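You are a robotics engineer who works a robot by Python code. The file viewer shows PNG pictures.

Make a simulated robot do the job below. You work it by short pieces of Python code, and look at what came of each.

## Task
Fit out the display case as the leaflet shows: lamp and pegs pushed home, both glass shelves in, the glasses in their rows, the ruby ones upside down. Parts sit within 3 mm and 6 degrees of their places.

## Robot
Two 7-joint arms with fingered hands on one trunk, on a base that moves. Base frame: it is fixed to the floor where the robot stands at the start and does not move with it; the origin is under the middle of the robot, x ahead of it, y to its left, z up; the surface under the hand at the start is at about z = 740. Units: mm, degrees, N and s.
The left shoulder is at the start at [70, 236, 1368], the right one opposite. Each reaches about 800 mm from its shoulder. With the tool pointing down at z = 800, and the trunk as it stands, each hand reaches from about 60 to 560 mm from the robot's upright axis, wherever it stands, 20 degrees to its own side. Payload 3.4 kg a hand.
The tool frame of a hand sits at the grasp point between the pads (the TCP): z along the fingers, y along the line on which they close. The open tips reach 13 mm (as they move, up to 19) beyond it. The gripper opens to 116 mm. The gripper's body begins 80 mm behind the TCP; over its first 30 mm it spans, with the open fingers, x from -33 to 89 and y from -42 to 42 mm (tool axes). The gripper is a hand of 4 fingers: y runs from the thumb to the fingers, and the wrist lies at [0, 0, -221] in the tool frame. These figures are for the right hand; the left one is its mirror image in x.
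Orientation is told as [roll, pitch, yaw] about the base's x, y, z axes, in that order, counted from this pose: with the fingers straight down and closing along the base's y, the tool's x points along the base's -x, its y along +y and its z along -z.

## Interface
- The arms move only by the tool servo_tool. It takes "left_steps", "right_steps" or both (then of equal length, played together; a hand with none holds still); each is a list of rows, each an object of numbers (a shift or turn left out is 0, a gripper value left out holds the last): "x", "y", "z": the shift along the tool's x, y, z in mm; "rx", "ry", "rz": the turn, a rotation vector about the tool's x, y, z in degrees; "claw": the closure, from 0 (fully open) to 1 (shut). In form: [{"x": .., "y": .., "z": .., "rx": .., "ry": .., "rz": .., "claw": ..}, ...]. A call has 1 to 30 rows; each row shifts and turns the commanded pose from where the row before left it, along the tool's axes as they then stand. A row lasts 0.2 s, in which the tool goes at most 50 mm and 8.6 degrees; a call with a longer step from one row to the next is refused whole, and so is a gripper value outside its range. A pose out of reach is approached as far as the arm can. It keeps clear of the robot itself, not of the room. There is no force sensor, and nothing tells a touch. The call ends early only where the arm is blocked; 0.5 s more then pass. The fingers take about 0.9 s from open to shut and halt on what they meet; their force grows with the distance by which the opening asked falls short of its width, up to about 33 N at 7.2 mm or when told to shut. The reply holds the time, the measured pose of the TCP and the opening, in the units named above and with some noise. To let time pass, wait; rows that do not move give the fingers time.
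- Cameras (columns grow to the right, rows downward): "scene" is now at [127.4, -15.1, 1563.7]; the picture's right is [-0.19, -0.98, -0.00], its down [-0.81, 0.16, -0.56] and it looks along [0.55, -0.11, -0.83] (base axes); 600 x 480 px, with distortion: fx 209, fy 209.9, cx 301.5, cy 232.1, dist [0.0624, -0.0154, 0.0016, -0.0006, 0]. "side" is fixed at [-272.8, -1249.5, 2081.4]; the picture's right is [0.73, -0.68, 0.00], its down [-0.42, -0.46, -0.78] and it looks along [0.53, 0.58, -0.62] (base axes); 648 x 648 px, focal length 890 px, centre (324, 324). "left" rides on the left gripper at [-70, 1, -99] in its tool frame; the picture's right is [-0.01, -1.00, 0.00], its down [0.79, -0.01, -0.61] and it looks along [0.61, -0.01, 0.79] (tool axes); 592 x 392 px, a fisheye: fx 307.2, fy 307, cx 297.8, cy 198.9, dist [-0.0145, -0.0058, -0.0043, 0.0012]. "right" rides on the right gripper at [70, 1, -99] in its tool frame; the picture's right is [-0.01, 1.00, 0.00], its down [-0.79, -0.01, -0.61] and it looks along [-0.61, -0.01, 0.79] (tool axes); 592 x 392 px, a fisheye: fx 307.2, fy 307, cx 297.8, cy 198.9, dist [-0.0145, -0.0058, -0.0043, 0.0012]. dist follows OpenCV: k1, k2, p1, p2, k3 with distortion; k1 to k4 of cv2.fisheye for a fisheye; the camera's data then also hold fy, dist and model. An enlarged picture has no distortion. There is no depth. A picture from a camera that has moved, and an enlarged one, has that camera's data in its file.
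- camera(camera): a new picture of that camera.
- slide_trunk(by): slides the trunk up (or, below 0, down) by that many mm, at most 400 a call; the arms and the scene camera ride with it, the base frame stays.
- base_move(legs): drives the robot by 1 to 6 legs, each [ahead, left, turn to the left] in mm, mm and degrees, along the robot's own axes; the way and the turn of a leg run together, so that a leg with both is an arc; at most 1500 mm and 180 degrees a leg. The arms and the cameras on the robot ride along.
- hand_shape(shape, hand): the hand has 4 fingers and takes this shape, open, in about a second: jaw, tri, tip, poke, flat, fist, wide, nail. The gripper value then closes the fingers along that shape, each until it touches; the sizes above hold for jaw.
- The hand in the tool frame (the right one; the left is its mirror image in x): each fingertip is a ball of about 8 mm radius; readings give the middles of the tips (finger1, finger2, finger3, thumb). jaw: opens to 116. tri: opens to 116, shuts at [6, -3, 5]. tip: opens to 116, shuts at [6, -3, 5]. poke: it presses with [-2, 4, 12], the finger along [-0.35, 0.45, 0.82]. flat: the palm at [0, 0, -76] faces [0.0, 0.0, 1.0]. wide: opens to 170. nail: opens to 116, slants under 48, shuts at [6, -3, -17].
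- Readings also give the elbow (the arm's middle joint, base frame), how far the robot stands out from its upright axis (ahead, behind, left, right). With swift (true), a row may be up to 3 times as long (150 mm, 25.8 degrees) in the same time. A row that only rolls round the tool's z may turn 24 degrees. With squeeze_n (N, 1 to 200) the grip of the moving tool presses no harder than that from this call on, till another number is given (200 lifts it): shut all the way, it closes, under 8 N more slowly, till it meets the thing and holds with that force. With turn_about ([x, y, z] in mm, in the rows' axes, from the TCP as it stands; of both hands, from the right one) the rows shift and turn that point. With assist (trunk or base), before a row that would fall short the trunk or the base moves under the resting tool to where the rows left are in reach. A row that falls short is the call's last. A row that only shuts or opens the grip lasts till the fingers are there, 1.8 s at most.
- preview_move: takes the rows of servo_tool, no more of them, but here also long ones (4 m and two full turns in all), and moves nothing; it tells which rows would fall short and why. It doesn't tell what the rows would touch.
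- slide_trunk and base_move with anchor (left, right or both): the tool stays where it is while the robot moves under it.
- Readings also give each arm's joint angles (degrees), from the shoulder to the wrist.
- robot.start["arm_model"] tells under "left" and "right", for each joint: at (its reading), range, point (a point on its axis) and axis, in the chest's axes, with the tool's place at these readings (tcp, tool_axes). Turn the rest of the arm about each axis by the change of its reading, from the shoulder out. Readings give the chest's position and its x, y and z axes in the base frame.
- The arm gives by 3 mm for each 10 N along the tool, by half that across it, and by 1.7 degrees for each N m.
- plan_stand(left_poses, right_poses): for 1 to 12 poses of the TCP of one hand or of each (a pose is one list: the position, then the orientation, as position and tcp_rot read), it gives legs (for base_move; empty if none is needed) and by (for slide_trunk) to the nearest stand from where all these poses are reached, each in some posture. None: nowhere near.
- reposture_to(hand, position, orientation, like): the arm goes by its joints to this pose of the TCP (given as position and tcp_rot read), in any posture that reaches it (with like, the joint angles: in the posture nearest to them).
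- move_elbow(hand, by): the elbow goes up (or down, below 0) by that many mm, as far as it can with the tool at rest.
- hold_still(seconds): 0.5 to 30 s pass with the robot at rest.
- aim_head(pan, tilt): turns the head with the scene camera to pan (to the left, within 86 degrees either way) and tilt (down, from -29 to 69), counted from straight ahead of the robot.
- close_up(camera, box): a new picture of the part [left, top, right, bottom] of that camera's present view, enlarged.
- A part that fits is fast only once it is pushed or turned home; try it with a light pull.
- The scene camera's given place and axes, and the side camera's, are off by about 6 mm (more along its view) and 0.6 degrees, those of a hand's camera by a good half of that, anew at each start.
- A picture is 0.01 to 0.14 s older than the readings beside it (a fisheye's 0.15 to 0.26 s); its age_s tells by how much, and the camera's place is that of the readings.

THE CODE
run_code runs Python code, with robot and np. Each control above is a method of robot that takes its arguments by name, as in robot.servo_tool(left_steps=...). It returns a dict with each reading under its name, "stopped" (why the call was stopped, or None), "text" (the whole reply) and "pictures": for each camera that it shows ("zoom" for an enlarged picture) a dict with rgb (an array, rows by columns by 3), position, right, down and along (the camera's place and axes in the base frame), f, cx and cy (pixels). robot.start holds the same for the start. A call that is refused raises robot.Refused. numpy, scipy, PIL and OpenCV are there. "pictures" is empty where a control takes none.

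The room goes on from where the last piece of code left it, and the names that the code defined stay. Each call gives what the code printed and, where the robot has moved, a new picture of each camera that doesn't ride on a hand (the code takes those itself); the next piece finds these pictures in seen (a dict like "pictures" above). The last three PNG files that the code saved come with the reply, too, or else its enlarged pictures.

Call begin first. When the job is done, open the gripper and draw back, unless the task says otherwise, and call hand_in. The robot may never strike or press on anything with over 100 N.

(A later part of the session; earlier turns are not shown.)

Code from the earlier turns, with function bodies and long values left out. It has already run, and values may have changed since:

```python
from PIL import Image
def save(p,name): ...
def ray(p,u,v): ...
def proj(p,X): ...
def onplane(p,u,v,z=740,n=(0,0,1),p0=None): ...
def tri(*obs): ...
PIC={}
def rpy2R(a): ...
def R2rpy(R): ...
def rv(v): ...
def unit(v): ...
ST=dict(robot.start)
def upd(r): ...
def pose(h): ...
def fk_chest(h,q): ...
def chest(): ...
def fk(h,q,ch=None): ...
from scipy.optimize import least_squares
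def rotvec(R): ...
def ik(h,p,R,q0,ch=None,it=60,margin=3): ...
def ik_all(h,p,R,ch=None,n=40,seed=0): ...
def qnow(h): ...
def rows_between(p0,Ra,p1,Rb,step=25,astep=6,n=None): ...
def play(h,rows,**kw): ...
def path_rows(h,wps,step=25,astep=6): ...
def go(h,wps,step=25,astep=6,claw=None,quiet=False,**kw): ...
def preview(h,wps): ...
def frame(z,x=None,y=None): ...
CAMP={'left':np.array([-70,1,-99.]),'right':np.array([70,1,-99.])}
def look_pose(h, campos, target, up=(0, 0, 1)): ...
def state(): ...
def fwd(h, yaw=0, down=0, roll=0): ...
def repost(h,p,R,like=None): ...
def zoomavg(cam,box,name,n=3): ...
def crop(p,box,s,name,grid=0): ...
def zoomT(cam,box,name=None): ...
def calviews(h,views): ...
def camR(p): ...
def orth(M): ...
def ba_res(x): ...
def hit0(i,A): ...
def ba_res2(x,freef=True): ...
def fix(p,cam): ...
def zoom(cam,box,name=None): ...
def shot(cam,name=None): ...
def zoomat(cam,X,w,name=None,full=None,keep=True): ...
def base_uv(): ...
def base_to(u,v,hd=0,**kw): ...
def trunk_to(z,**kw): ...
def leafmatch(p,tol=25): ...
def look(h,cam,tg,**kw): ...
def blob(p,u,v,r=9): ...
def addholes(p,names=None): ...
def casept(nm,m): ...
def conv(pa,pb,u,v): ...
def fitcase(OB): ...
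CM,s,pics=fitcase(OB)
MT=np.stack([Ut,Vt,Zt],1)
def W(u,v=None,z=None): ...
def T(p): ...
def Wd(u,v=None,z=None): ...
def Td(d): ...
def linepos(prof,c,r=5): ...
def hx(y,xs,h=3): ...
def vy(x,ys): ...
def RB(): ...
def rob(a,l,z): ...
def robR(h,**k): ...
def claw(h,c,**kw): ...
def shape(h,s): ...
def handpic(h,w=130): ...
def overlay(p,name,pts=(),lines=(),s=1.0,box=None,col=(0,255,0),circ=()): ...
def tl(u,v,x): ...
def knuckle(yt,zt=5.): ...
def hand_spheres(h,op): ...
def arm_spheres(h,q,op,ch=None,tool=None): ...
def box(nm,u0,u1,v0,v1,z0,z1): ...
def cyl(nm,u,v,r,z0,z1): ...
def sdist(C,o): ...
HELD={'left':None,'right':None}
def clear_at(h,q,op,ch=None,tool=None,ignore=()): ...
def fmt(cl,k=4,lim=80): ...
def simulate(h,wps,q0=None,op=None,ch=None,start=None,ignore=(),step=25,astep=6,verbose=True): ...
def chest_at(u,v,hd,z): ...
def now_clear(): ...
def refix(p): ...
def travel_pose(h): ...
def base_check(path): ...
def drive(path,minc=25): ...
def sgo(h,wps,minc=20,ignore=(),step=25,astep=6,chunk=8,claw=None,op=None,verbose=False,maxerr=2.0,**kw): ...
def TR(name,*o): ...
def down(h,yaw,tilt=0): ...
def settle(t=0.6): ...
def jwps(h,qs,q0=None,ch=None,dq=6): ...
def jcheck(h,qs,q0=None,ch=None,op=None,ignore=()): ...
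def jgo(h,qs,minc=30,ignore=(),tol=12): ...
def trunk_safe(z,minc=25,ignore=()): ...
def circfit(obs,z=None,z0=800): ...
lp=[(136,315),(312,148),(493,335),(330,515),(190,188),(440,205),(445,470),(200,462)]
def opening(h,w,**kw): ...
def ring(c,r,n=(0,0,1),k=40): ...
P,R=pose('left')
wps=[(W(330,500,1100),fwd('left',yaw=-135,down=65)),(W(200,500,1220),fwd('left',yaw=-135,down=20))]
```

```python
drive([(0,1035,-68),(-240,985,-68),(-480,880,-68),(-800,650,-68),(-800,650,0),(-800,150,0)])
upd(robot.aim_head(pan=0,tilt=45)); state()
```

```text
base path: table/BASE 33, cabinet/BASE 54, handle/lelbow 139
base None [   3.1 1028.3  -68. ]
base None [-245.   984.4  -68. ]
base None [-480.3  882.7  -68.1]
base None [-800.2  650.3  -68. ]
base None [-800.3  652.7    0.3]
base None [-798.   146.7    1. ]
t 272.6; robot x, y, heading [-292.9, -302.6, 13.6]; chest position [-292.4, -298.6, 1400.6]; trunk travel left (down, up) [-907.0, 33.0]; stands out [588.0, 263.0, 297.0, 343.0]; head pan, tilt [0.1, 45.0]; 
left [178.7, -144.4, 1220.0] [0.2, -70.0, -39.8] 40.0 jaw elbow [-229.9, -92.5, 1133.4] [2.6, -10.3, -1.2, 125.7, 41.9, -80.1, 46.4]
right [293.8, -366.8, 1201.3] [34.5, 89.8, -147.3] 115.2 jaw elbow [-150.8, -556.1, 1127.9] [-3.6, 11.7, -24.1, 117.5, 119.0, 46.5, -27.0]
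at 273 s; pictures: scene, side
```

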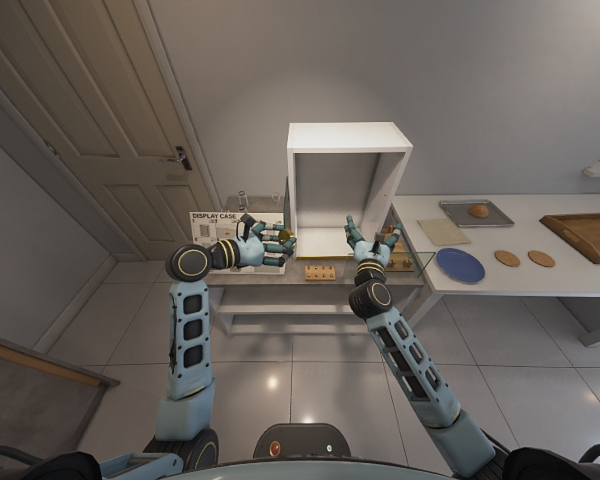

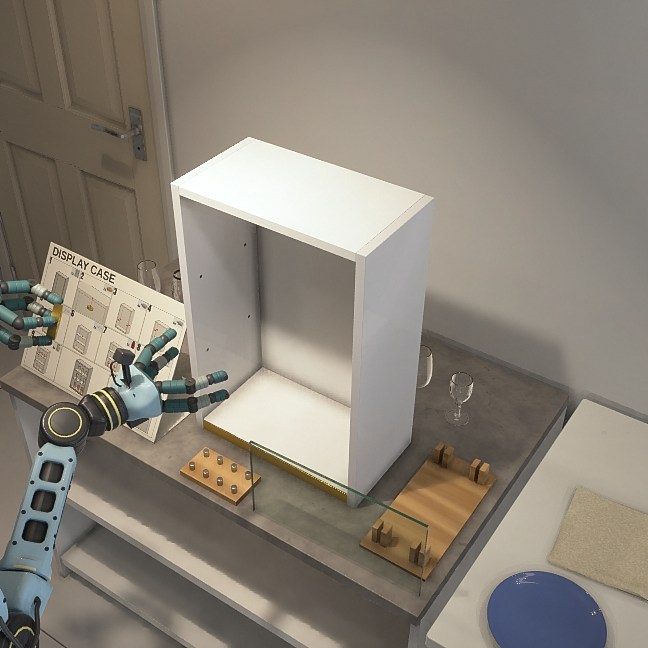

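```python
PL=rob(440,0,-170); RL=robR('left',yaw=-90)
sgo('left',[(PL+RB()[1]@[0,40,0],RL)],verbose=True)
RR=robR('right',yaw=90,roll=35); print('cam dir',Td(RR[:,0]))
pr=PL+RB()[1]@[0,-60,0]
for q in sorted(ik_all('right',pr,RR,n=25),key=lambda q:q[1])[::2]: print(q.round(0))
simulate('right',[(pr,RR)]);
```

```text
sim [-358.7  194.  1230.6] ikerr 0.0 dq 8 [ 12.  -6.   8. 102.  86. -99.  23.] elb [-649.  365. 1139.] | 
left at [-359.   194.  1231.3] err [-0.3  0.   0.7] [-0.1 -0.2  0.1] op 39.9 elb [-649.  371. 1136.] q [ 11.  -4.   8. 104.  87. -98.  24.] | 
cam dir [0.6 0.  0.8]
[  14.   -6.   13.  100.  -94.  104. -122.]
[ 12.   2.   7. 100.  94. -96.  58.]
[ 12.  10.   1. 100. 100. -90.  57.]
[  14.   30.  -15.  100.  -62.   72. -129.]
[  23.   45.  -34.  100.  -43.   60. -139.]
[ 106.   47. -144.  100.   40.   58.  163.]
[  99.   52. -134.  100. -149.  -55.  -12.]
[  62.   60.  -86.  100.   -3.   50. -167.]
  sim [-357.1   94.  1230.6] ikerr 0.0 dq 15 [ 41.  56. -59. 100. 159. -52.  26.] elb [-602. -296. 1281.] |
at 275 s; pictures: scene, side
```

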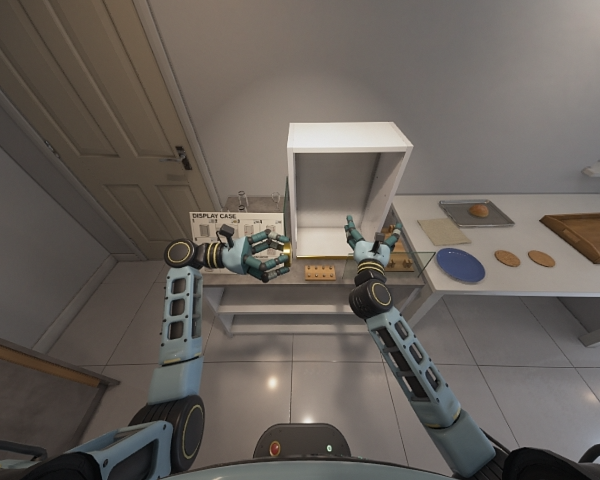

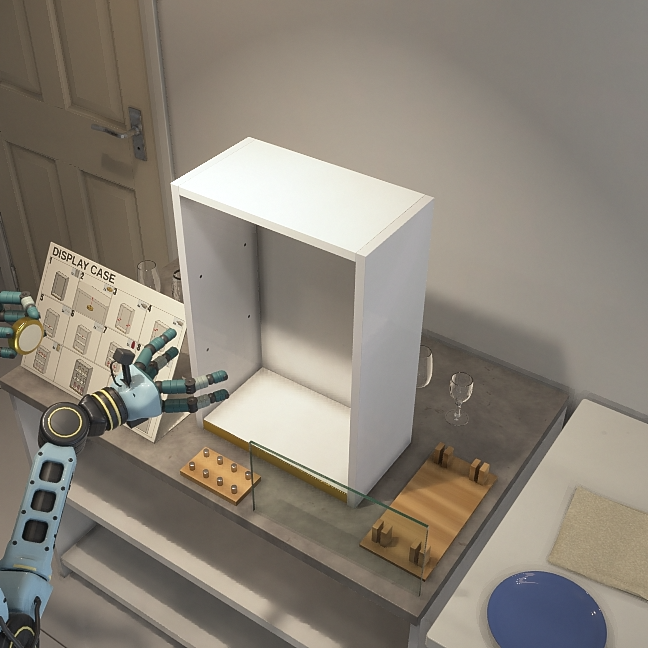

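```python
opening('right',58)
qt,e=ik('right',PL+RB()[1]@[0,-90,0],RR,[12,10,1,100,100,-90,57]); print(qt,e)
jgo('right',[[0,20,-5,110,105,-20,20],qt])
sgo('right',[(PL+RB()[1]@[0,-40,0],RR)])
settle(); zoom('right',[180,30,420,270],'ho1'); zoomat('scene',PL+RB()[1]@[0,10,0],110,'hs2')
```

```text
[ 11.8  12.1   4.1  99.1 102.9 -92.6  56.6] 0.005895457587418434
joint path: caseT/tip 195 lowest tcp 1203
right None [-221.8   -5.9 1256.9] [ -0.  20.  -5. 110. 104. -19.  21.] dq [-0.  0. -0.  0. -0.  1.  1.]
right None [-352.4   61.8 1227.4] [ 11.  13.   3.  99. 104. -92.  56.] dq [-0.  1. -1. -0.  1.  1. -1.]
right at [-357.5  114.2 1229.2] err [-0.1  0.1 -1.4] [-0.1  0.1 -0.1] op 57.6 elb [-647. -127. 1142.] q [ 11.   9.  -2. 102.  99. -86.  58.] |
at 282 s; pictures: scene, side, ho1.png, hs2.png
```

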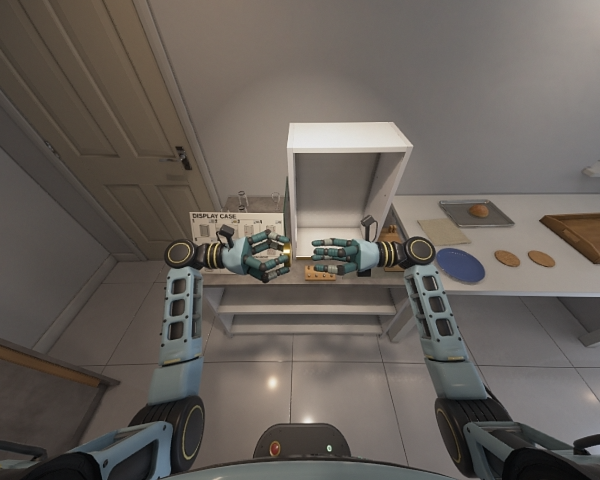

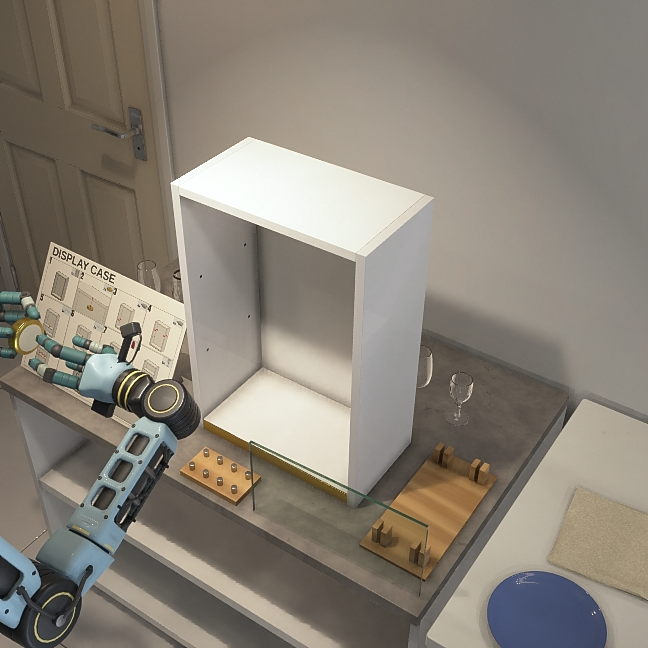

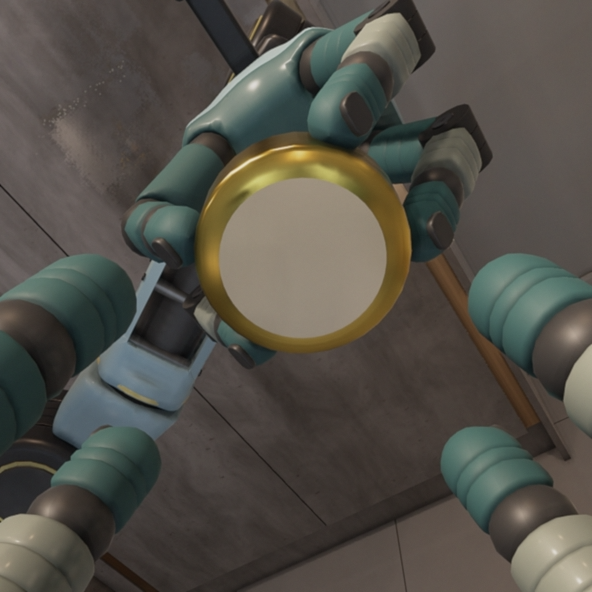

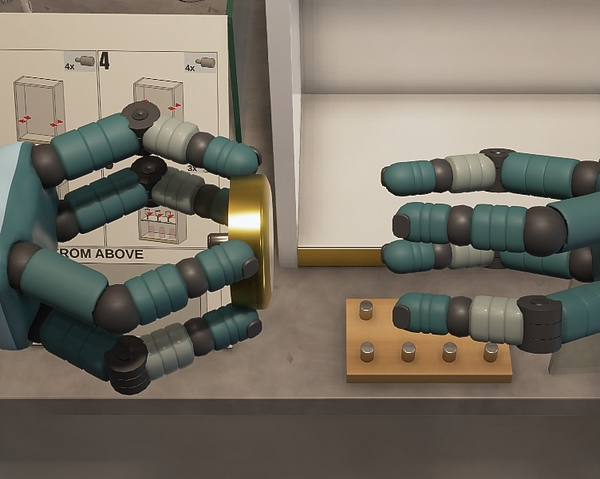

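```python
def tips(h):
    P,R=pose(h); return [P+R@np.array(t) for t in ST[h+'_fingertips']]
def ball(p,X,r): return ring(X,r,n=X-p['position'],k=24)
Pl,Rl=pose('left'); Pr,Rr=pose('right')
p=PIC['hs2']
Ls=[ball(p,X,8) for X in tips('left')+tips('right')]+[ring(Pl+Rl@[0,1,z],28.3,n=Rl[:,2]) for z in(0,16)]
overlay(p,'a',lines=Ls,s=3,box=(180,110,480,360))
p=PIC['ho1']
Ls=[ball(p,X,8) for X in tips('left')+tips('right')]+[ring(Pl+Rl@[0,1,0],28.3,n=Rl[:,2]),ring(Pl+Rl@[0,1,16],21.5,n=Rl[:,2])]
overlay(p,'b',lines=Ls,s=1.5)
```

```text
at 282 s; pictures: a.png, b.png
```

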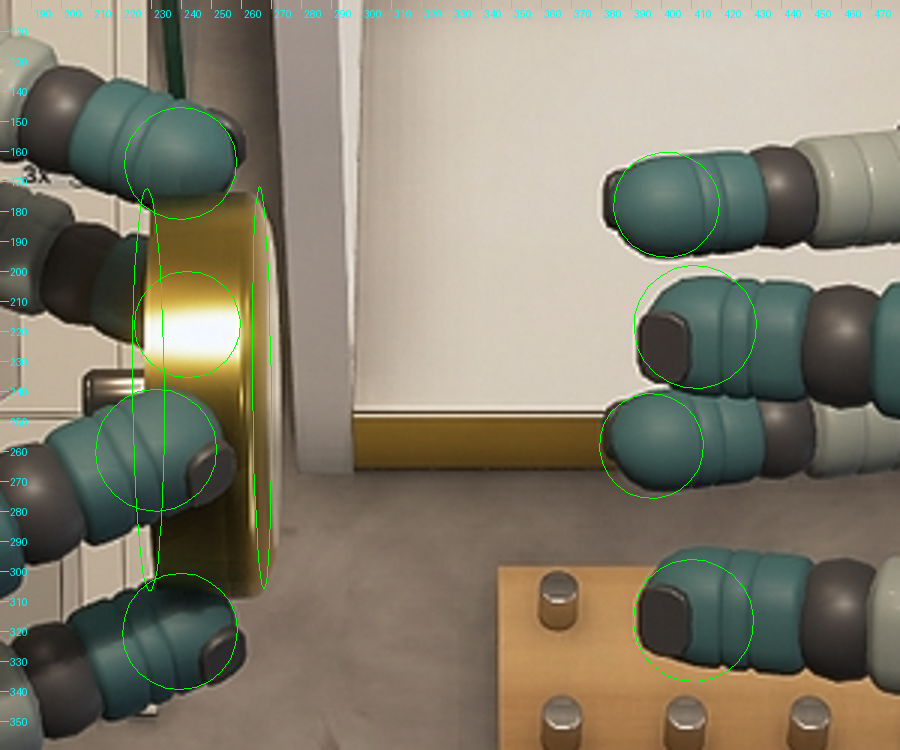

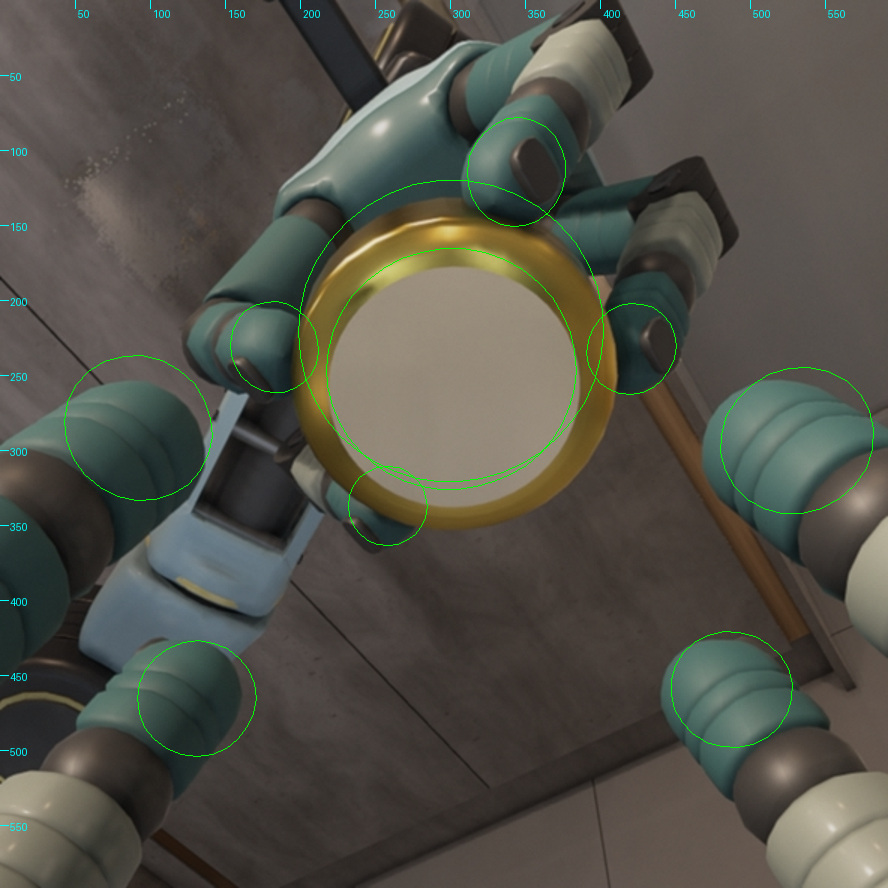

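```python
Pl,Rl=pose('left')
Rr_t=frame(-Rl[:,2],x=RR[:,0])
def rtgt(z,dx=0,dy=0): 
    Pl,Rl=pose('left'); return Pl+Rl@[0,1,z]+Rr_t@[dx,dy,0]
sgo('right',[(rtgt(33),Rr_t)],step=10)
settle(); zoom('right',[180,60,420,300],'ho2'); p=zoomat('scene',pose('left')[0]+Rl@[0,0,15],100,'hs3')
Pl,Rl=pose('left'); Pr,Rr=pose('right'); print(Rl.T@(Pr-Pl),rotvec(Rl.T@Rr))
```

```text
right at [-357.8  161.2 1232.4] err [-0.7  0.4  1.2] [-0.2 -0.2  0.1] op 57.6 elb [-641. -108. 1140.] q [ 12.   6.  -8. 103.  94. -82.  58.] | 
[-2.2  0.5 32.5] [ 53.7 171.6   0.1]
at 284 s; pictures: scene, side, ho2.png, hs3.png
```

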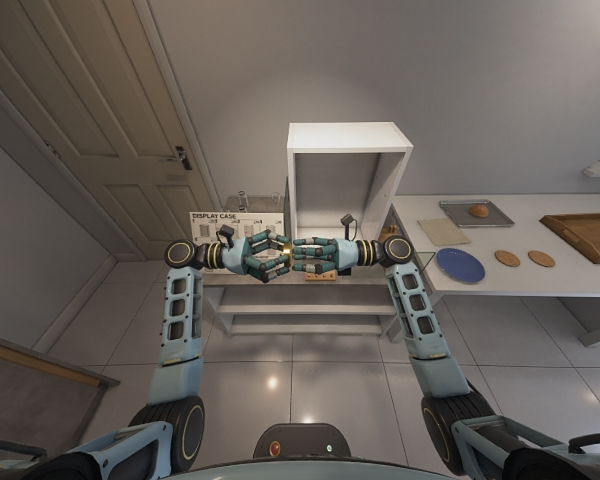

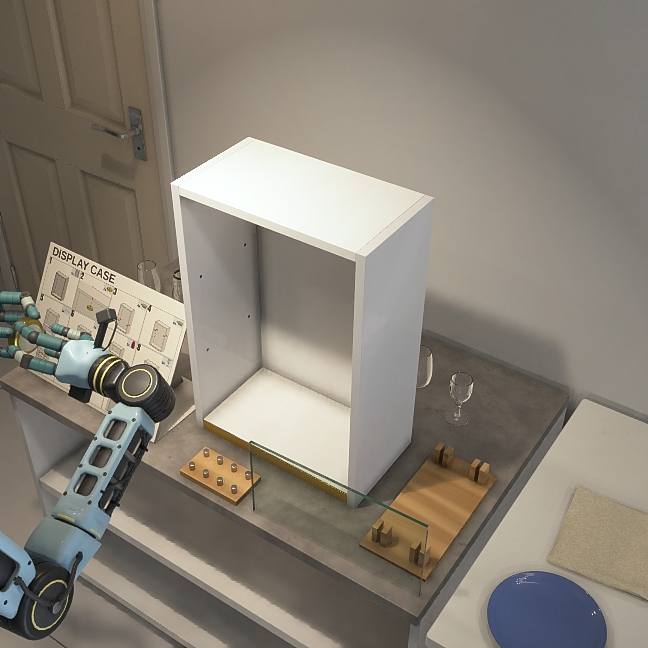

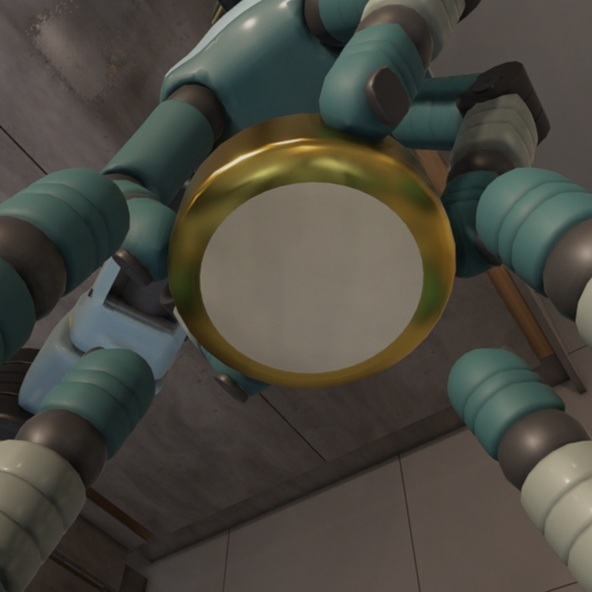

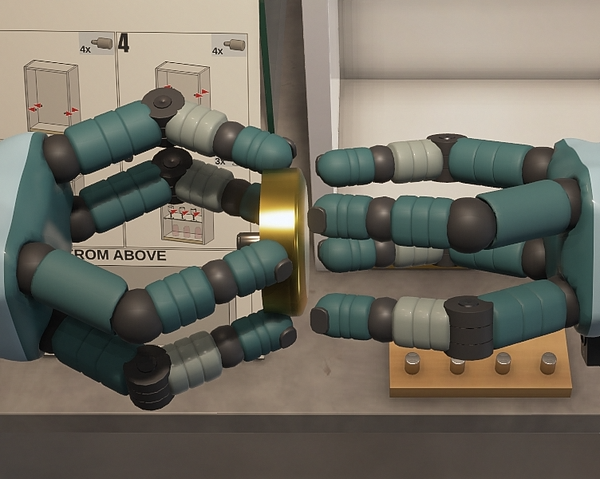

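```python
def circ_tool(p,pts,z,h):
    P,R=p['tool']; Q=np.array([R.T@(onplane(p,u,v,n=R[:,2],p0=P+R[:,2]*z)-P) for u,v in pts])
    s=least_squares(lambda x:np.linalg.norm(Q[:,:2]-x[:2],axis=1)-x[2],np.r_[Q[:,:2].mean(0),20]); return s.x,s.fun.std()
print(circ_tool(PIC['ho2'],[(200,277),(423,277),(312,182),(311,373)],14,'right'))
print(circ_tool(PIC['ho1'],[(220,258),(386,258),(303,178),(303,338)],61,'right'))
p=PIC['ho2']; P,R=p['tool']
for uv in((100,170),(510,169),(115,348),(482,348)): print(R.T@(onplane(p,*uv,n=R[:,2],p0=P+R[:,2]*5)-P))
zoomat('scene',Pr+Rr@[0,0,-120],90,'a'); zoomat('side',Pr+Rr@[0,0,-120],130,'b')
```

```text
(array([-3.9,  2.1, 21.6]), np.float64(0.012705914807380115))
(array([ 0. , -0.3, 21.5]), np.float64(0.11598054229113197))
[ 23.8 -32.    5. ]
[23.6 32.9  5. ]
[-11.7 -35.5   5. ]
[-12.   34.6   5. ]
at 284 s; pictures: a.png, b.png
```

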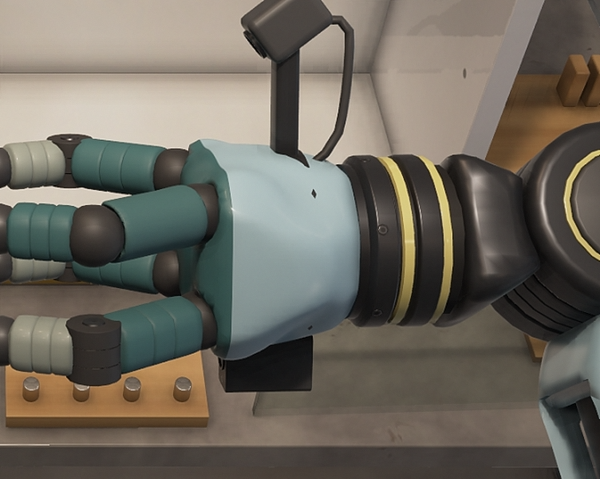

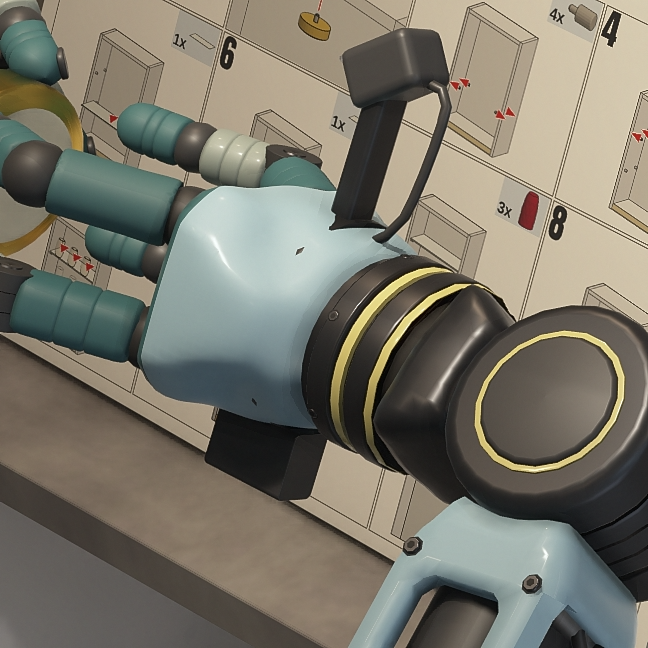

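```python
for a,b in(((226,391),(205,457)),((312,391),(277,499))):
    X,e=tri((PIC['a'],*a),(PIC['b'],*b)); print(Rr.T@(X-Pr),e)
X0=tri((PIC['a'],312,391),(PIC['b'],277,499))[0]
print(Rr.T@(onplane(PIC['b'],308,498,n=Rr[:,0],p0=X0)-Pr))
def nudge(h,d=(0,0,0),r=(0,0,0),n=1,frame_='tool',claw=None,**kw):
    d=np.array(d,float); r=np.array(r,float); P,R=pose(h)
    if frame_=='case': d=R.T@Wd(d); r=R.T@Wd(r)
    if frame_=='base': d=R.T@d; r=R.T@r
    rows=rows_between(np.zeros(3),np.eye(3),d,rv(r),n=n)
    if claw is not None: rows[0]['claw']=claw
    rr=play(h,rows,**kw); P2,R2=pose(h)
    return R.T@(P2-P) if frame_=='tool' else Td(P2-P)
print(nudge('right',(-2.6,1.9,0)))
print(nudge('right',(0,0,10),n=4))
settle(); zoom('right',[180,60,420,300],'ho2'); p=zoomat('scene',pose('left')[0]+Rl@[0,0,15],100,'hs3')
Pl,Rl=pose('left'); Pr,Rr=pose('right'); print(Rl.T@(Pr-Pl))
```

```text
[-52.7  -2.7 -93.9] [1.0, 1.0]
[ -53.5   -3.  -124.2] [0.8, 0.8]
[ -53.5   11.5 -123.5]
[-1.9  2.4  1. ]
[-1.7 -0.8  8.6]
[ 1.9 -0.2 22.8]
at 287 s; pictures: scene, side, ho2.png, hs3.png
```

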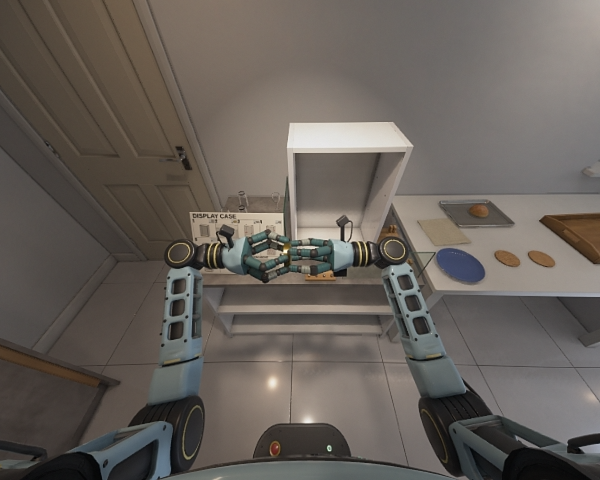

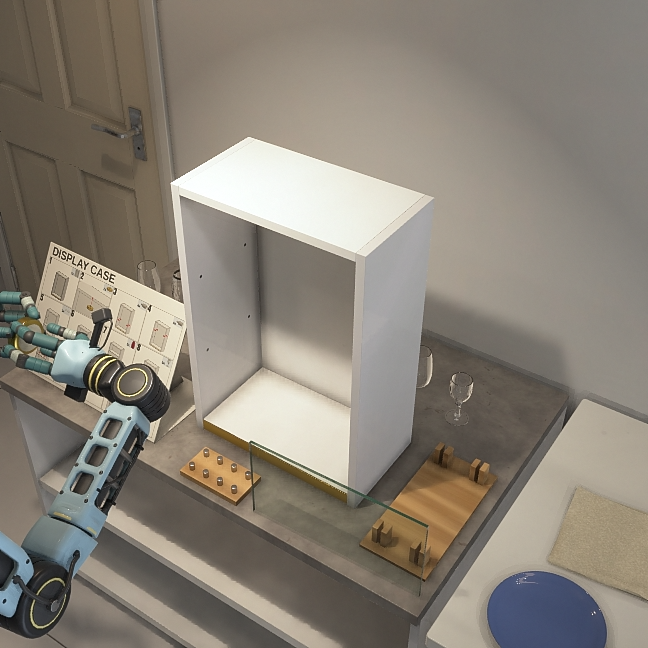

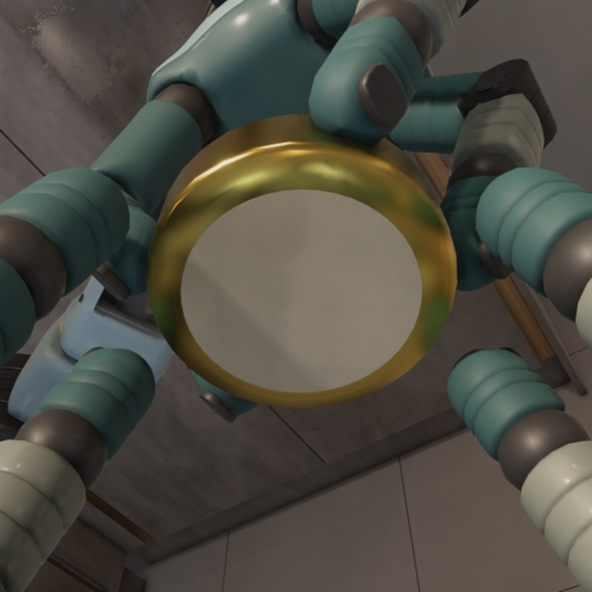

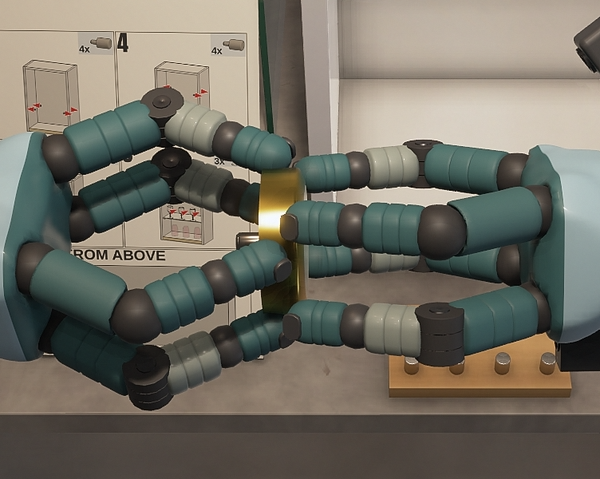

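```python
_hs=hand_spheres
def hand_spheres(h,op):
    c,r,n=_hs(h,op); sg=1 if h=='right' else -1
    return np.vstack([c,[[-41*sg,0,-103],[-41*sg,0,-116]]]),np.r_[r,16,16],n+['box','box']
print(circ_tool(PIC['ho2'],[(181,290),(422,290),(302,190),(302,392)],4.5,'right'))
print(nudge('right',(0,0,6.8),n=3))
settle(); a=zoomat('scene',pose('left')[0]+Rl@[0,0,15],100)
print(claw('right',1,squeeze_n=12),ST['right_fingertips'])
settle(); b=zoomat('scene',pose('left')[0]+Rl@[0,0,15],100); print(ST['left_opening'],ST['right_opening'])
Image.fromarray(np.hstack([np.array(crop(a,(190,120,390,370),2.5,None)),np.array(crop(b,(190,120,390,370),2.5,None))])).save('a.png')
zoom('right',[180,60,420,300],'ho2')
```

```text
(array([-0.2, -0.3, 21.3]), np.float64(0.056814896788689))
[ 1.  -0.2  7.7]
41.2 [[19.2, 27.5, 4.5], [-18.9, 27.7, 3.5], [-18.6, -28.3, 4.4], [18.3, -27.4, 3.7]]
39.9 41.4
at 291 s; pictures: scene, side, a.png, ho2.png
```

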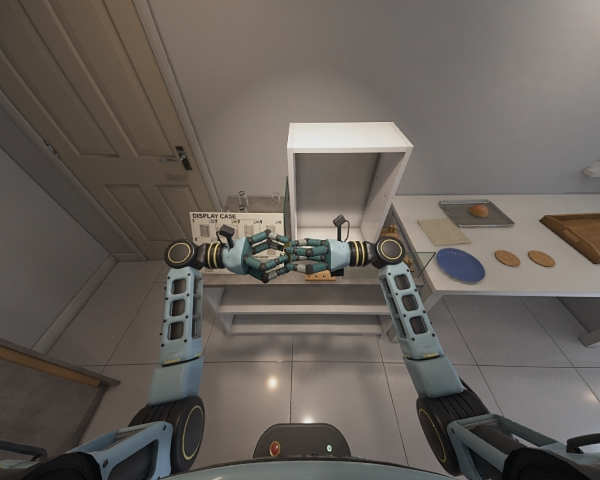

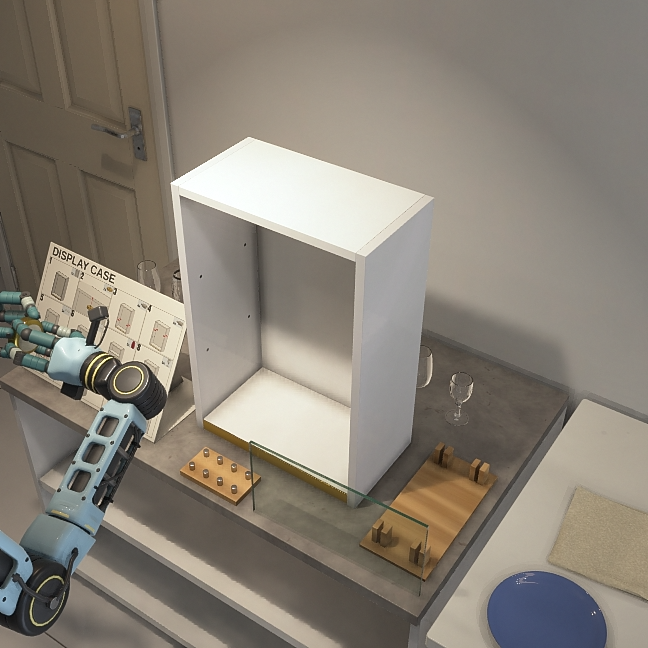

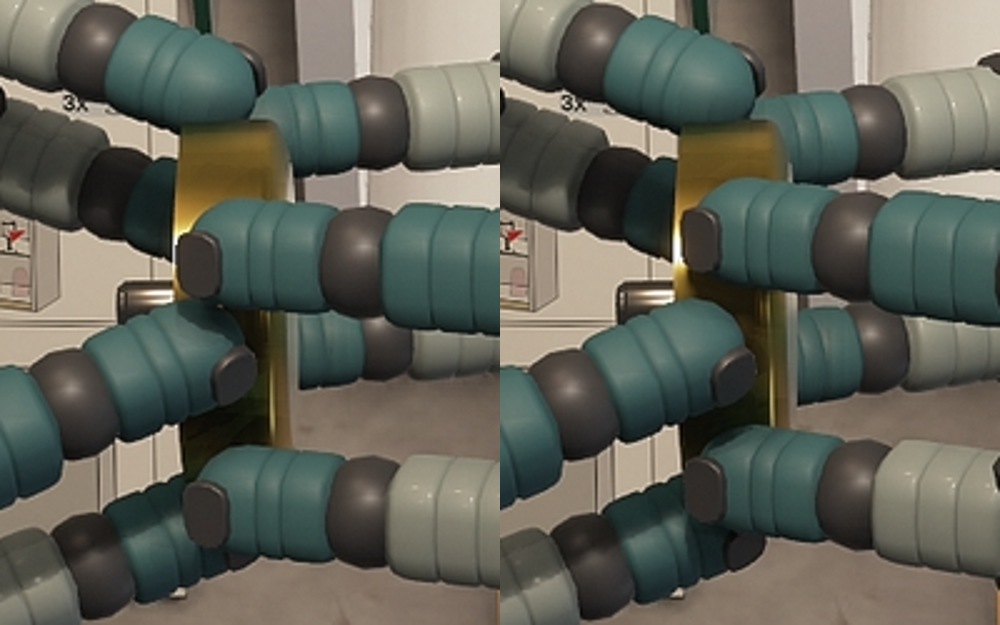

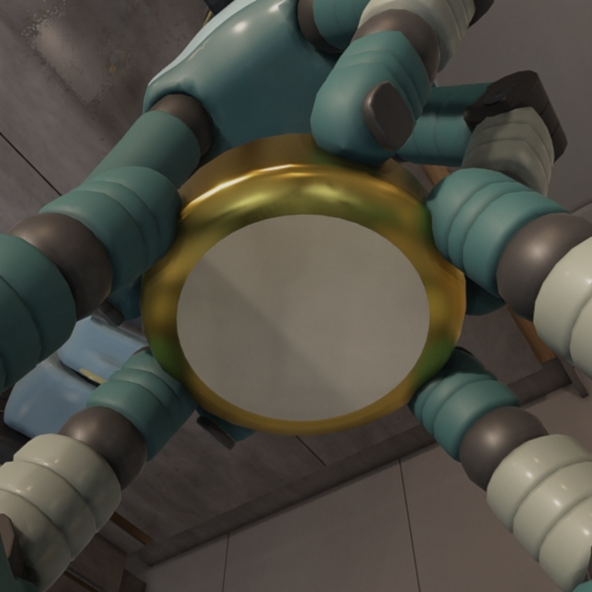

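```python
print(claw('right',1,squeeze_n=25),ST['right_fingertips'])
print(opening('left',58))
print(nudge('left',(0,0,-25),n=5)); print(nudge('left',(0,0,-35),n=2))
settle(); print(ST['right_opening'],ST['right_fingertips'])
Pr,Rr=pose('right'); p=zoomat('scene',Pr,100,'hs4'); zoom('left',[200,20,400,220],'hl1')
Ls=[ball(p,X,8) for X in tips('right')]+[ring(Pr+Rr@[0,0,z],28.3,n=Rr[:,2]) for z in(14,0)]+[ring(Pr+Rr@[0,0,24],4,n=Rr[:,2])]
overlay(p,'hs4',lines=Ls,s=3,box=(200,120,400,370))
```

```text
40.4 [[19.1, 26.9, 4.5], [-18.6, 27.4, 3.8], [-18.4, -27.4, 3.4], [18.3, -27.4, 3.7]]
58.7
[  0.2   0.2 -25.2]
[ -1.3   0.6 -34.9]
40.4 [[19.1, 26.9, 4.5], [-18.9, 27.8, 4.3], [-18.4, -27.4, 3.4], [18.3, -27.4, 3.7]]
at 297 s; pictures: scene, side, hl1.png, hs4.png
```

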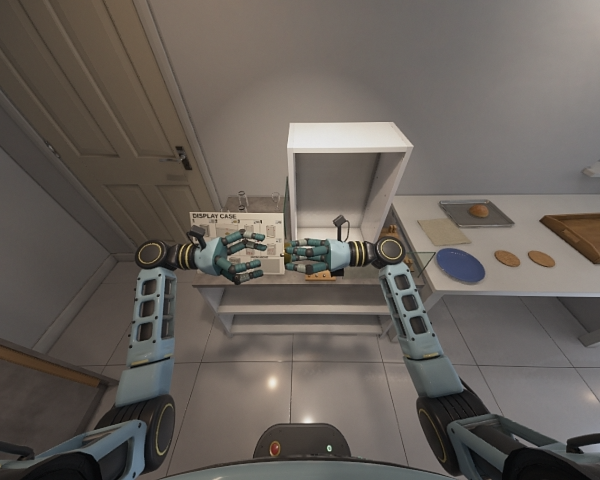

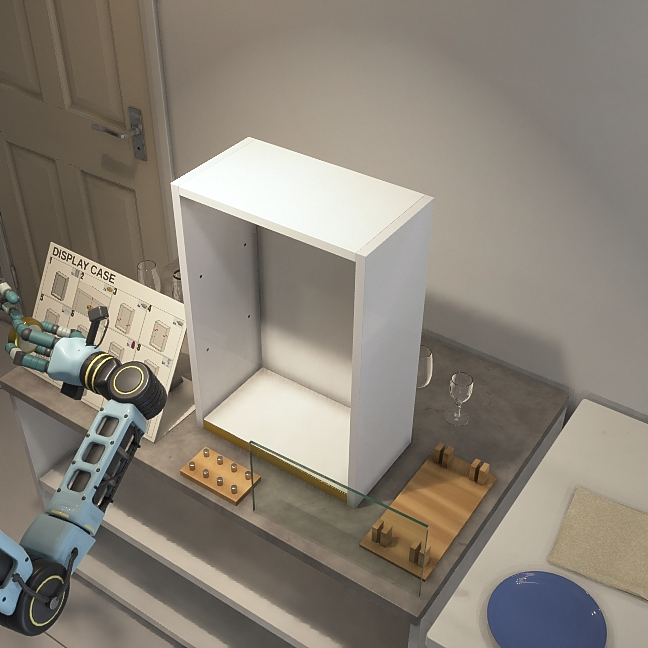

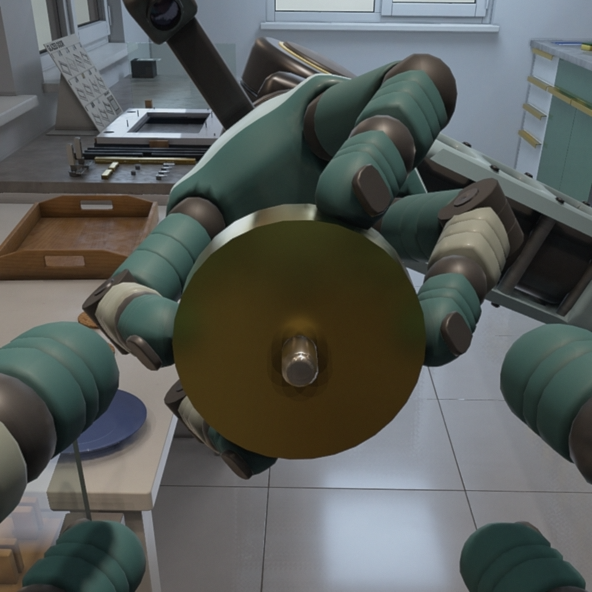

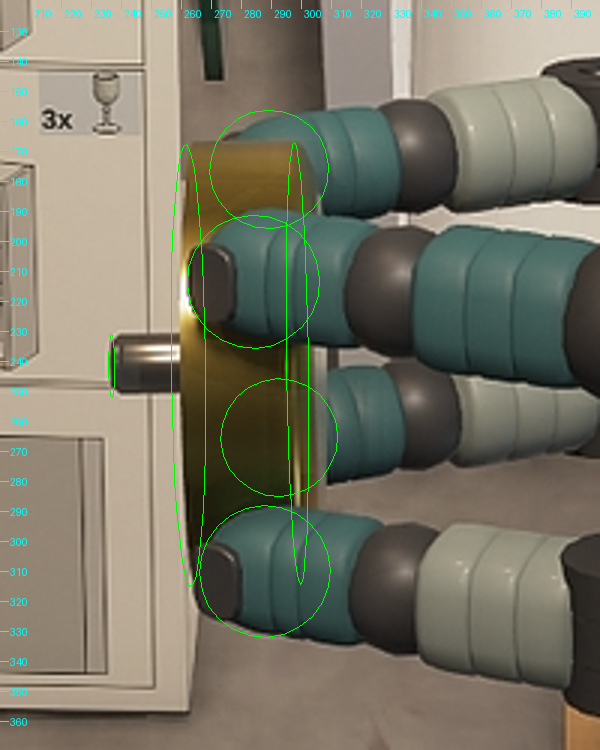

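```python
HELD['right']=(np.array([[0,0,20.]]),np.array([4.]))
LAMP=np.array([CM['dl'],0,CM['zc']])
def upR(camaz): return MT@frame([0,0,1],x=[np.cos(np.radians(camaz)),np.sin(np.radians(camaz)),0])
for b in((-500,150,0,1230),(-480,120,0,1280)):
    ch=chest_at(*b); print(b)
    for q in sorted(ik_all('right',W(88,0,1290),upR(-90),ch,n=30),key=lambda q:q[1])[::3]: print('  R',q.round(0),T(fk('right',q,ch)[2][3]).round(0),fmt(clear_at('right',q,40,ch,ignore=['caseT'])))
    RLv=fwd('left',yaw=-15,down=-20); pl=W(-150,70,1255)-RLv@CAMP['left']; print(T(pl))
    for q in sorted(ik_all('left',pl,RLv,ch,n=20),key=lambda q:q[1])[::3]: print('  L',q.round(0),T(fk('left',q,ch)[2][3]).round(0),fmt(clear_at('left',q,40,ch)))
state()
```

```text
(-500, 150, 0, 1230)
  R [ 48. -20.  22.  49. 151. -87.   2.] [-217.   -2. 1078.] caseB/knuckle 56
  R [ 47. -15.  12.  49. 161. -85.  -2.] [-216.  -18. 1071.] caseB/knuckle 56
  R [  49.    1.  -24.   49. -161.  -85.  -17.] [-206.  -80. 1071.] caseB/knuckle 56
  R [  50.    3.  -28.   49. -157.  -86.  -19.] [-204.  -87. 1073.] caseB/knuckle 56
  R [  79.   16. -104.   49.   93.  110.  146.] [-166. -134. 1171.] caseB/knuckle 56, caseR/forearm 65
[ -37.3   38.8 1223.1]
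  L [ -2. -20. -52. 115. 102.  30. -43.] [-420.  272.  981.] caseT/tip 63
  L [ 100.    0. -111.  115.  -15. -104. -160.] [-159.  361. 1268.] caseT/tip 63
  L [ 58.   6. -85. 115. -47. -84. 168.] [-194.  389. 1089.] caseT/tip 63
(-480, 120, 0, 1280)
  R [ 43. -20.  15.  46. 155. -93.  -3.] [-213.  -29. 1109.] caseB/knuckle 56
  R [ 42. -17.   9.  46. 161. -92.  -5.] [-212.  -38. 1106.] caseB/knuckle 56
  R [  45.   -1.  -28.   46. -161.  -92.  -21.] [-198.  -98. 1106.] caseB/knuckle 56
  R [ 56.  10. -65.  46.  54. 100. 148.] [-175. -137. 1140.] caseB/knuckle 56, caseR/forearm 66
  R [ 67.  12. -90.  46.  76. 109. 144.] [-159. -146. 1173.] caseB/knuckle 56, caseR/forearm 57
[ -37.3   38.8 1223.1]
  L [-21. -20. -47. 119.  78.  14. -25.] [-480.  243. 1040.] caseT/tip 63
  L [-14. -14. -50. 119. -93. -22. 151.] [-455.  268. 1024.] caseT/tip 63
  L [ 43.  13. -83. 119. 119.  77. -13.] [-222.  390. 1082.] caseT/tip 63
t 296.8; robot x, y, heading [-292.9, -302.6, 13.6]; chest position [-290.3, -297.6, 1400.5]; trunk travel left (down, up) [-907.0, 33.0]; stands out [508.0, 263.0, 360.0, 304.0]; head pan, tilt [0.1, 45.0]; 
left [112.0, -101.6, 1232.1] [150.2, -89.8, 133.6] 58.8 jaw elbow [-209.3, -6.1, 1137.9] [10.9, 5.2, 11.1, 101.4, 97.3, -99.2, 23.2]
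right [129.2, -174.8, 1230.0] [-89.3, 55.2, -165.7] 40.4 jaw elbow [-86.3, -506.2, 1140.8] [12.1, 4.3, -10.0, 101.9, 92.1, -80.1, 58.1]
at 297 s; pictures: none, as the robot has not moved
```

```python
sgo('left',[(rob(440,170,-170),robR('left',yaw=-60))])
pl,Rl_=rob(520,230,-120),robR('left',yaw=-5,down=-10)
ql,e=ik('left',pl,Rl_,[5,35,-35,125,120,35,0]); print(ql,e)
jgo('left',[ql])
qr,e=ik('right',rob(400,-150,20),upR(90),[15,15,-25,90,25,80,-20]); print(qr,e)
jgo('right',[[12,15,-15,95,60,10,20],qr])
print(ST['right_opening'])
```

```text
left at [-362.6  324.1 1230.6] err [-1.7  0.1  0.1] [ 0.2  0.2 -0.2] op 58.8 elb [-740.  401. 1126.] q [ -8.  -0.  24. 123.  90. -83.  26.] | 
[ -7.5  53.1 -20.8 133.6 127.1  40.5   1. ] 0.01428248187072511
joint path:  lowest tcp 1231
left None [-278.9  385.7 1280.7] [ -8.  53. -21. 134. 127.  41.   1.] dq [-0. -0.  0.  0. -0.  0. -0.]
[  9.7  15.5 -26.9 104.8  18.9  74.1 -31.1] 0.00028155966087793893
joint path: caseT/HELD 130, caseR/tip 169, caseL/HELD 181 lowest tcp 1211
Traceback (most recent call last):
  File "code64", line 7, in <module>
    jgo('right',[[12,15,-15,95,60,10,20],qr])
    ~~~^^^^^^^^^^^^^^^^^^^^^^^^^^^^^^^^^^^^^^
  File "code46", line 7, in jgo
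    r=upd(robot.reposture_to(hand=h,position=[float(x) for x in P],orientation=[float(x) for x in R2rpy(R)],like=[float(x) for x in q]))
          ~~~~~~~~~~~~~~~~~~^^^^^^^^^^^^^^^^^^^^^^^^^^^^^^^^^^^^^^^^^^^^^^^^^^^^^^^^^^^^^^^^^^^^^^^^^^^^^^^^^^^^^^^^^^^^^^^^^^^^^^^^^^^
Refused: it found no way there; nothing moved
at 302 s; pictures: scene, side
```

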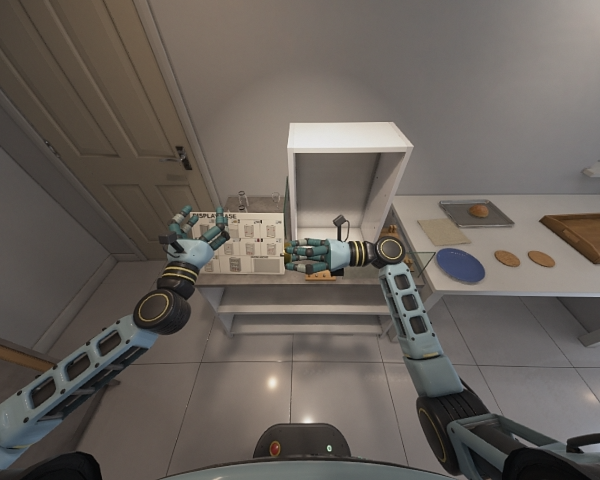

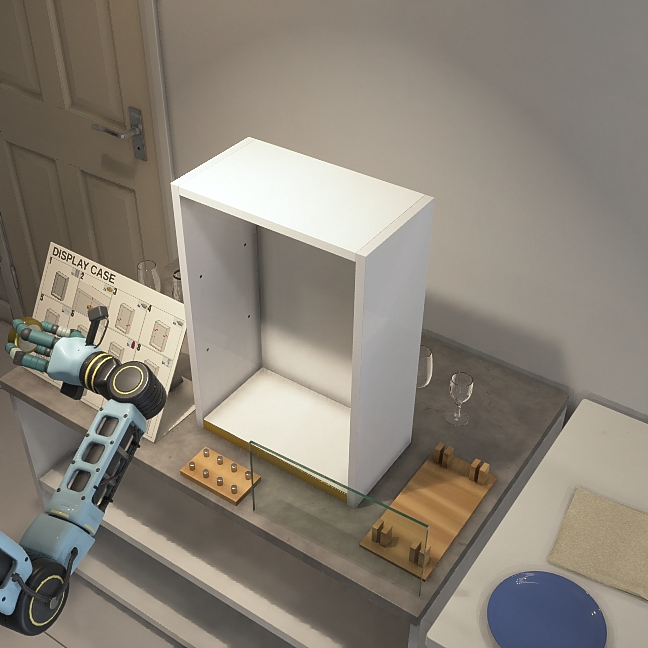

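```python
def try_j(h,q):
    try: jgo(h,[q]); return True
    except robot.Refused as ex: print('refused',q,ex); return False
for q in ([12,10,-15,100,80,-40,40],[11,12,-20,102,55,25,10],qr):
    if not try_j('right',q): break
print(ST['right_opening'])
```

```text
joint path: caseL/tip 200 lowest tcp 1214
right None [-224.9  140.  1213. ] [ 12.   9. -15. 100.  80. -41.  39.] dq [ 0. -1.  0. -0.  0. -1. -1.]
joint path: caseT/tip 147, caseL/HELD 179 lowest tcp 1214
refused [11, 12, -20, 102, 55, 25, 10] it found no way there; nothing moved
40.3
at 303 s; pictures: scene, side
```

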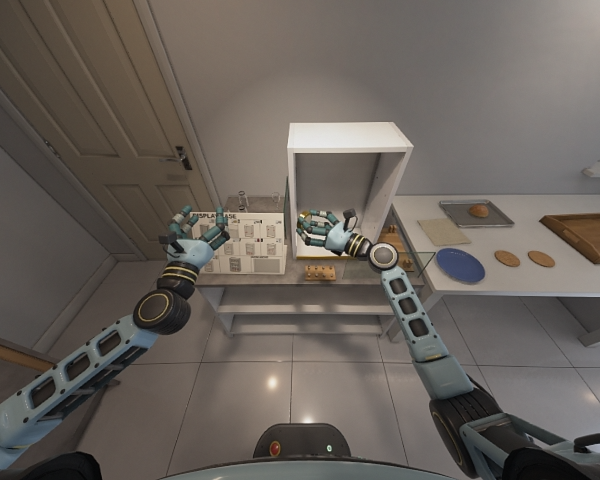

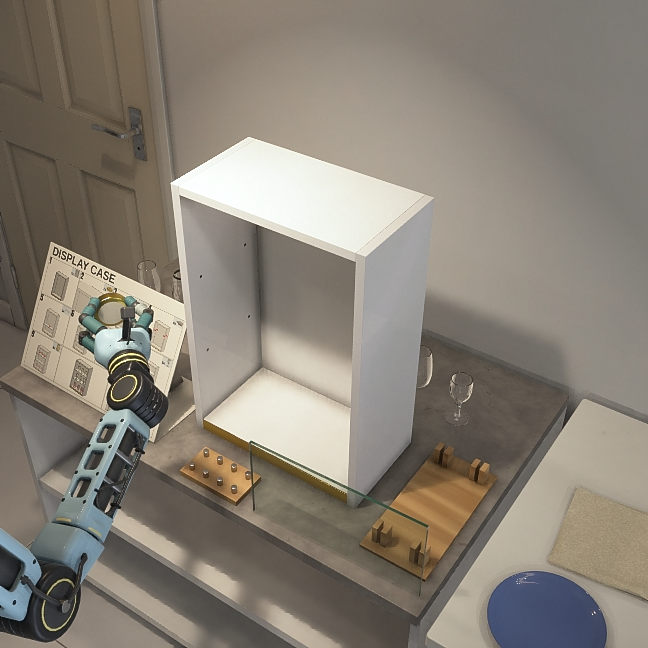

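```python
wps=jwps('right',[[11,12,-20,102,55,25,10],qr],dq=5); print(len(wps))
e,c,q,cl=simulate('right',wps,verbose=False); print(e,c,q)
sgo('right',wps,chunk=30)
print(ST['right_opening'])
```

```text
24
0.045089323133793685 143.7125853596868 [ 10.6  16.1 -27.6 104.1  19.9  74.6 -31.6]
right at [-393.8    2.4 1418.7] err [-2.2 -0.3 -0.6] [-0.1  0.2 -0.1] op 40.2 elb [-659. -139. 1141.] q [  9.  14. -26. 105.  18.  74. -30.] | 
40.2
at 312 s; pictures: scene, side
```

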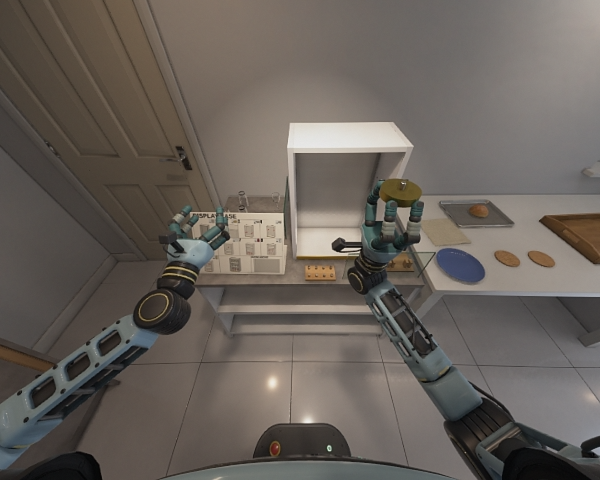

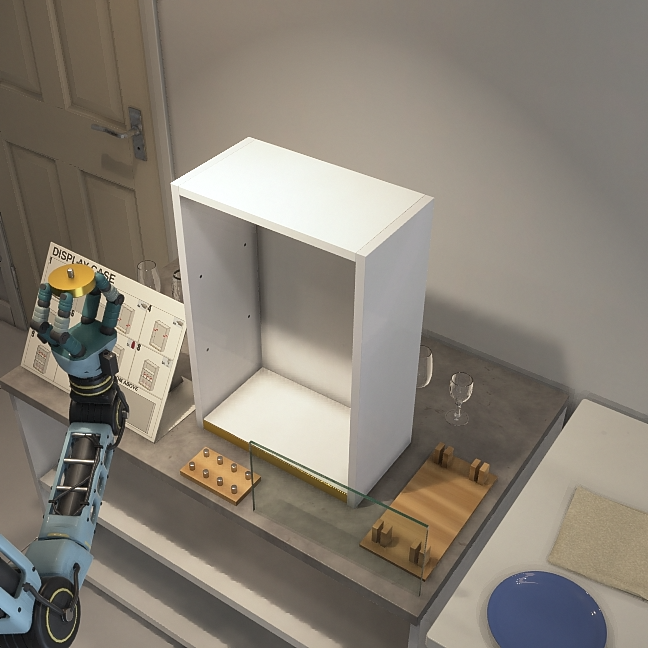

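```python
sgo('right',[(rob(460,-140,-45),upR(90))])
trunk_safe(1280)
drive([(-490,135,0)])
sgo('right',[(W(88,0,1200),upR(90))],verbose=True)
settle(); upd(robot.aim_head(pan=-10,tilt=25)); shot('right','a')
```

```text
right at [-335.3   13.8 1355.7] err [ 0.5 -0.6  0.7] [-0.1 -0.7 -0. ] op 39.7 elb [-614. -116. 1151.] q [ 19.   8. -28.  79.  16.  89. -26.] | 
trunk: 
chest z 1283.2
base path: shelfA/rforearm 40, caseT/rHELD 53, table/BASE 85, caseL/rcam 90, caseR/rbox 121, leaf/ldist 124
base None [-490.6  136.4   -0.5]
  sim [  88.    0. 1200.] ikerr 16.9 dq 25 [ 53.  -8. -14.  12.   7. 112. -12.] elb [-192.  -54. 1141.] | shelfA/forearm 38, caseT/HELD 54, caseB/knuckle 56
Traceback (most recent call last):
  File "code67", line 5, in <module>
    sgo('right',[(W(88,0,1200),upR(90))],verbose=True)
    ~~~^^^^^^^^^^^^^^^^^^^^^^^^^^^^^^^^^^^^^^^^^^^^^^^
RuntimeError: refused: ikerr 16.9 clear shelfA/forearm 38, caseT/HELD 54, caseB/knuckle 56
at 320 s; pictures: scene, side
```

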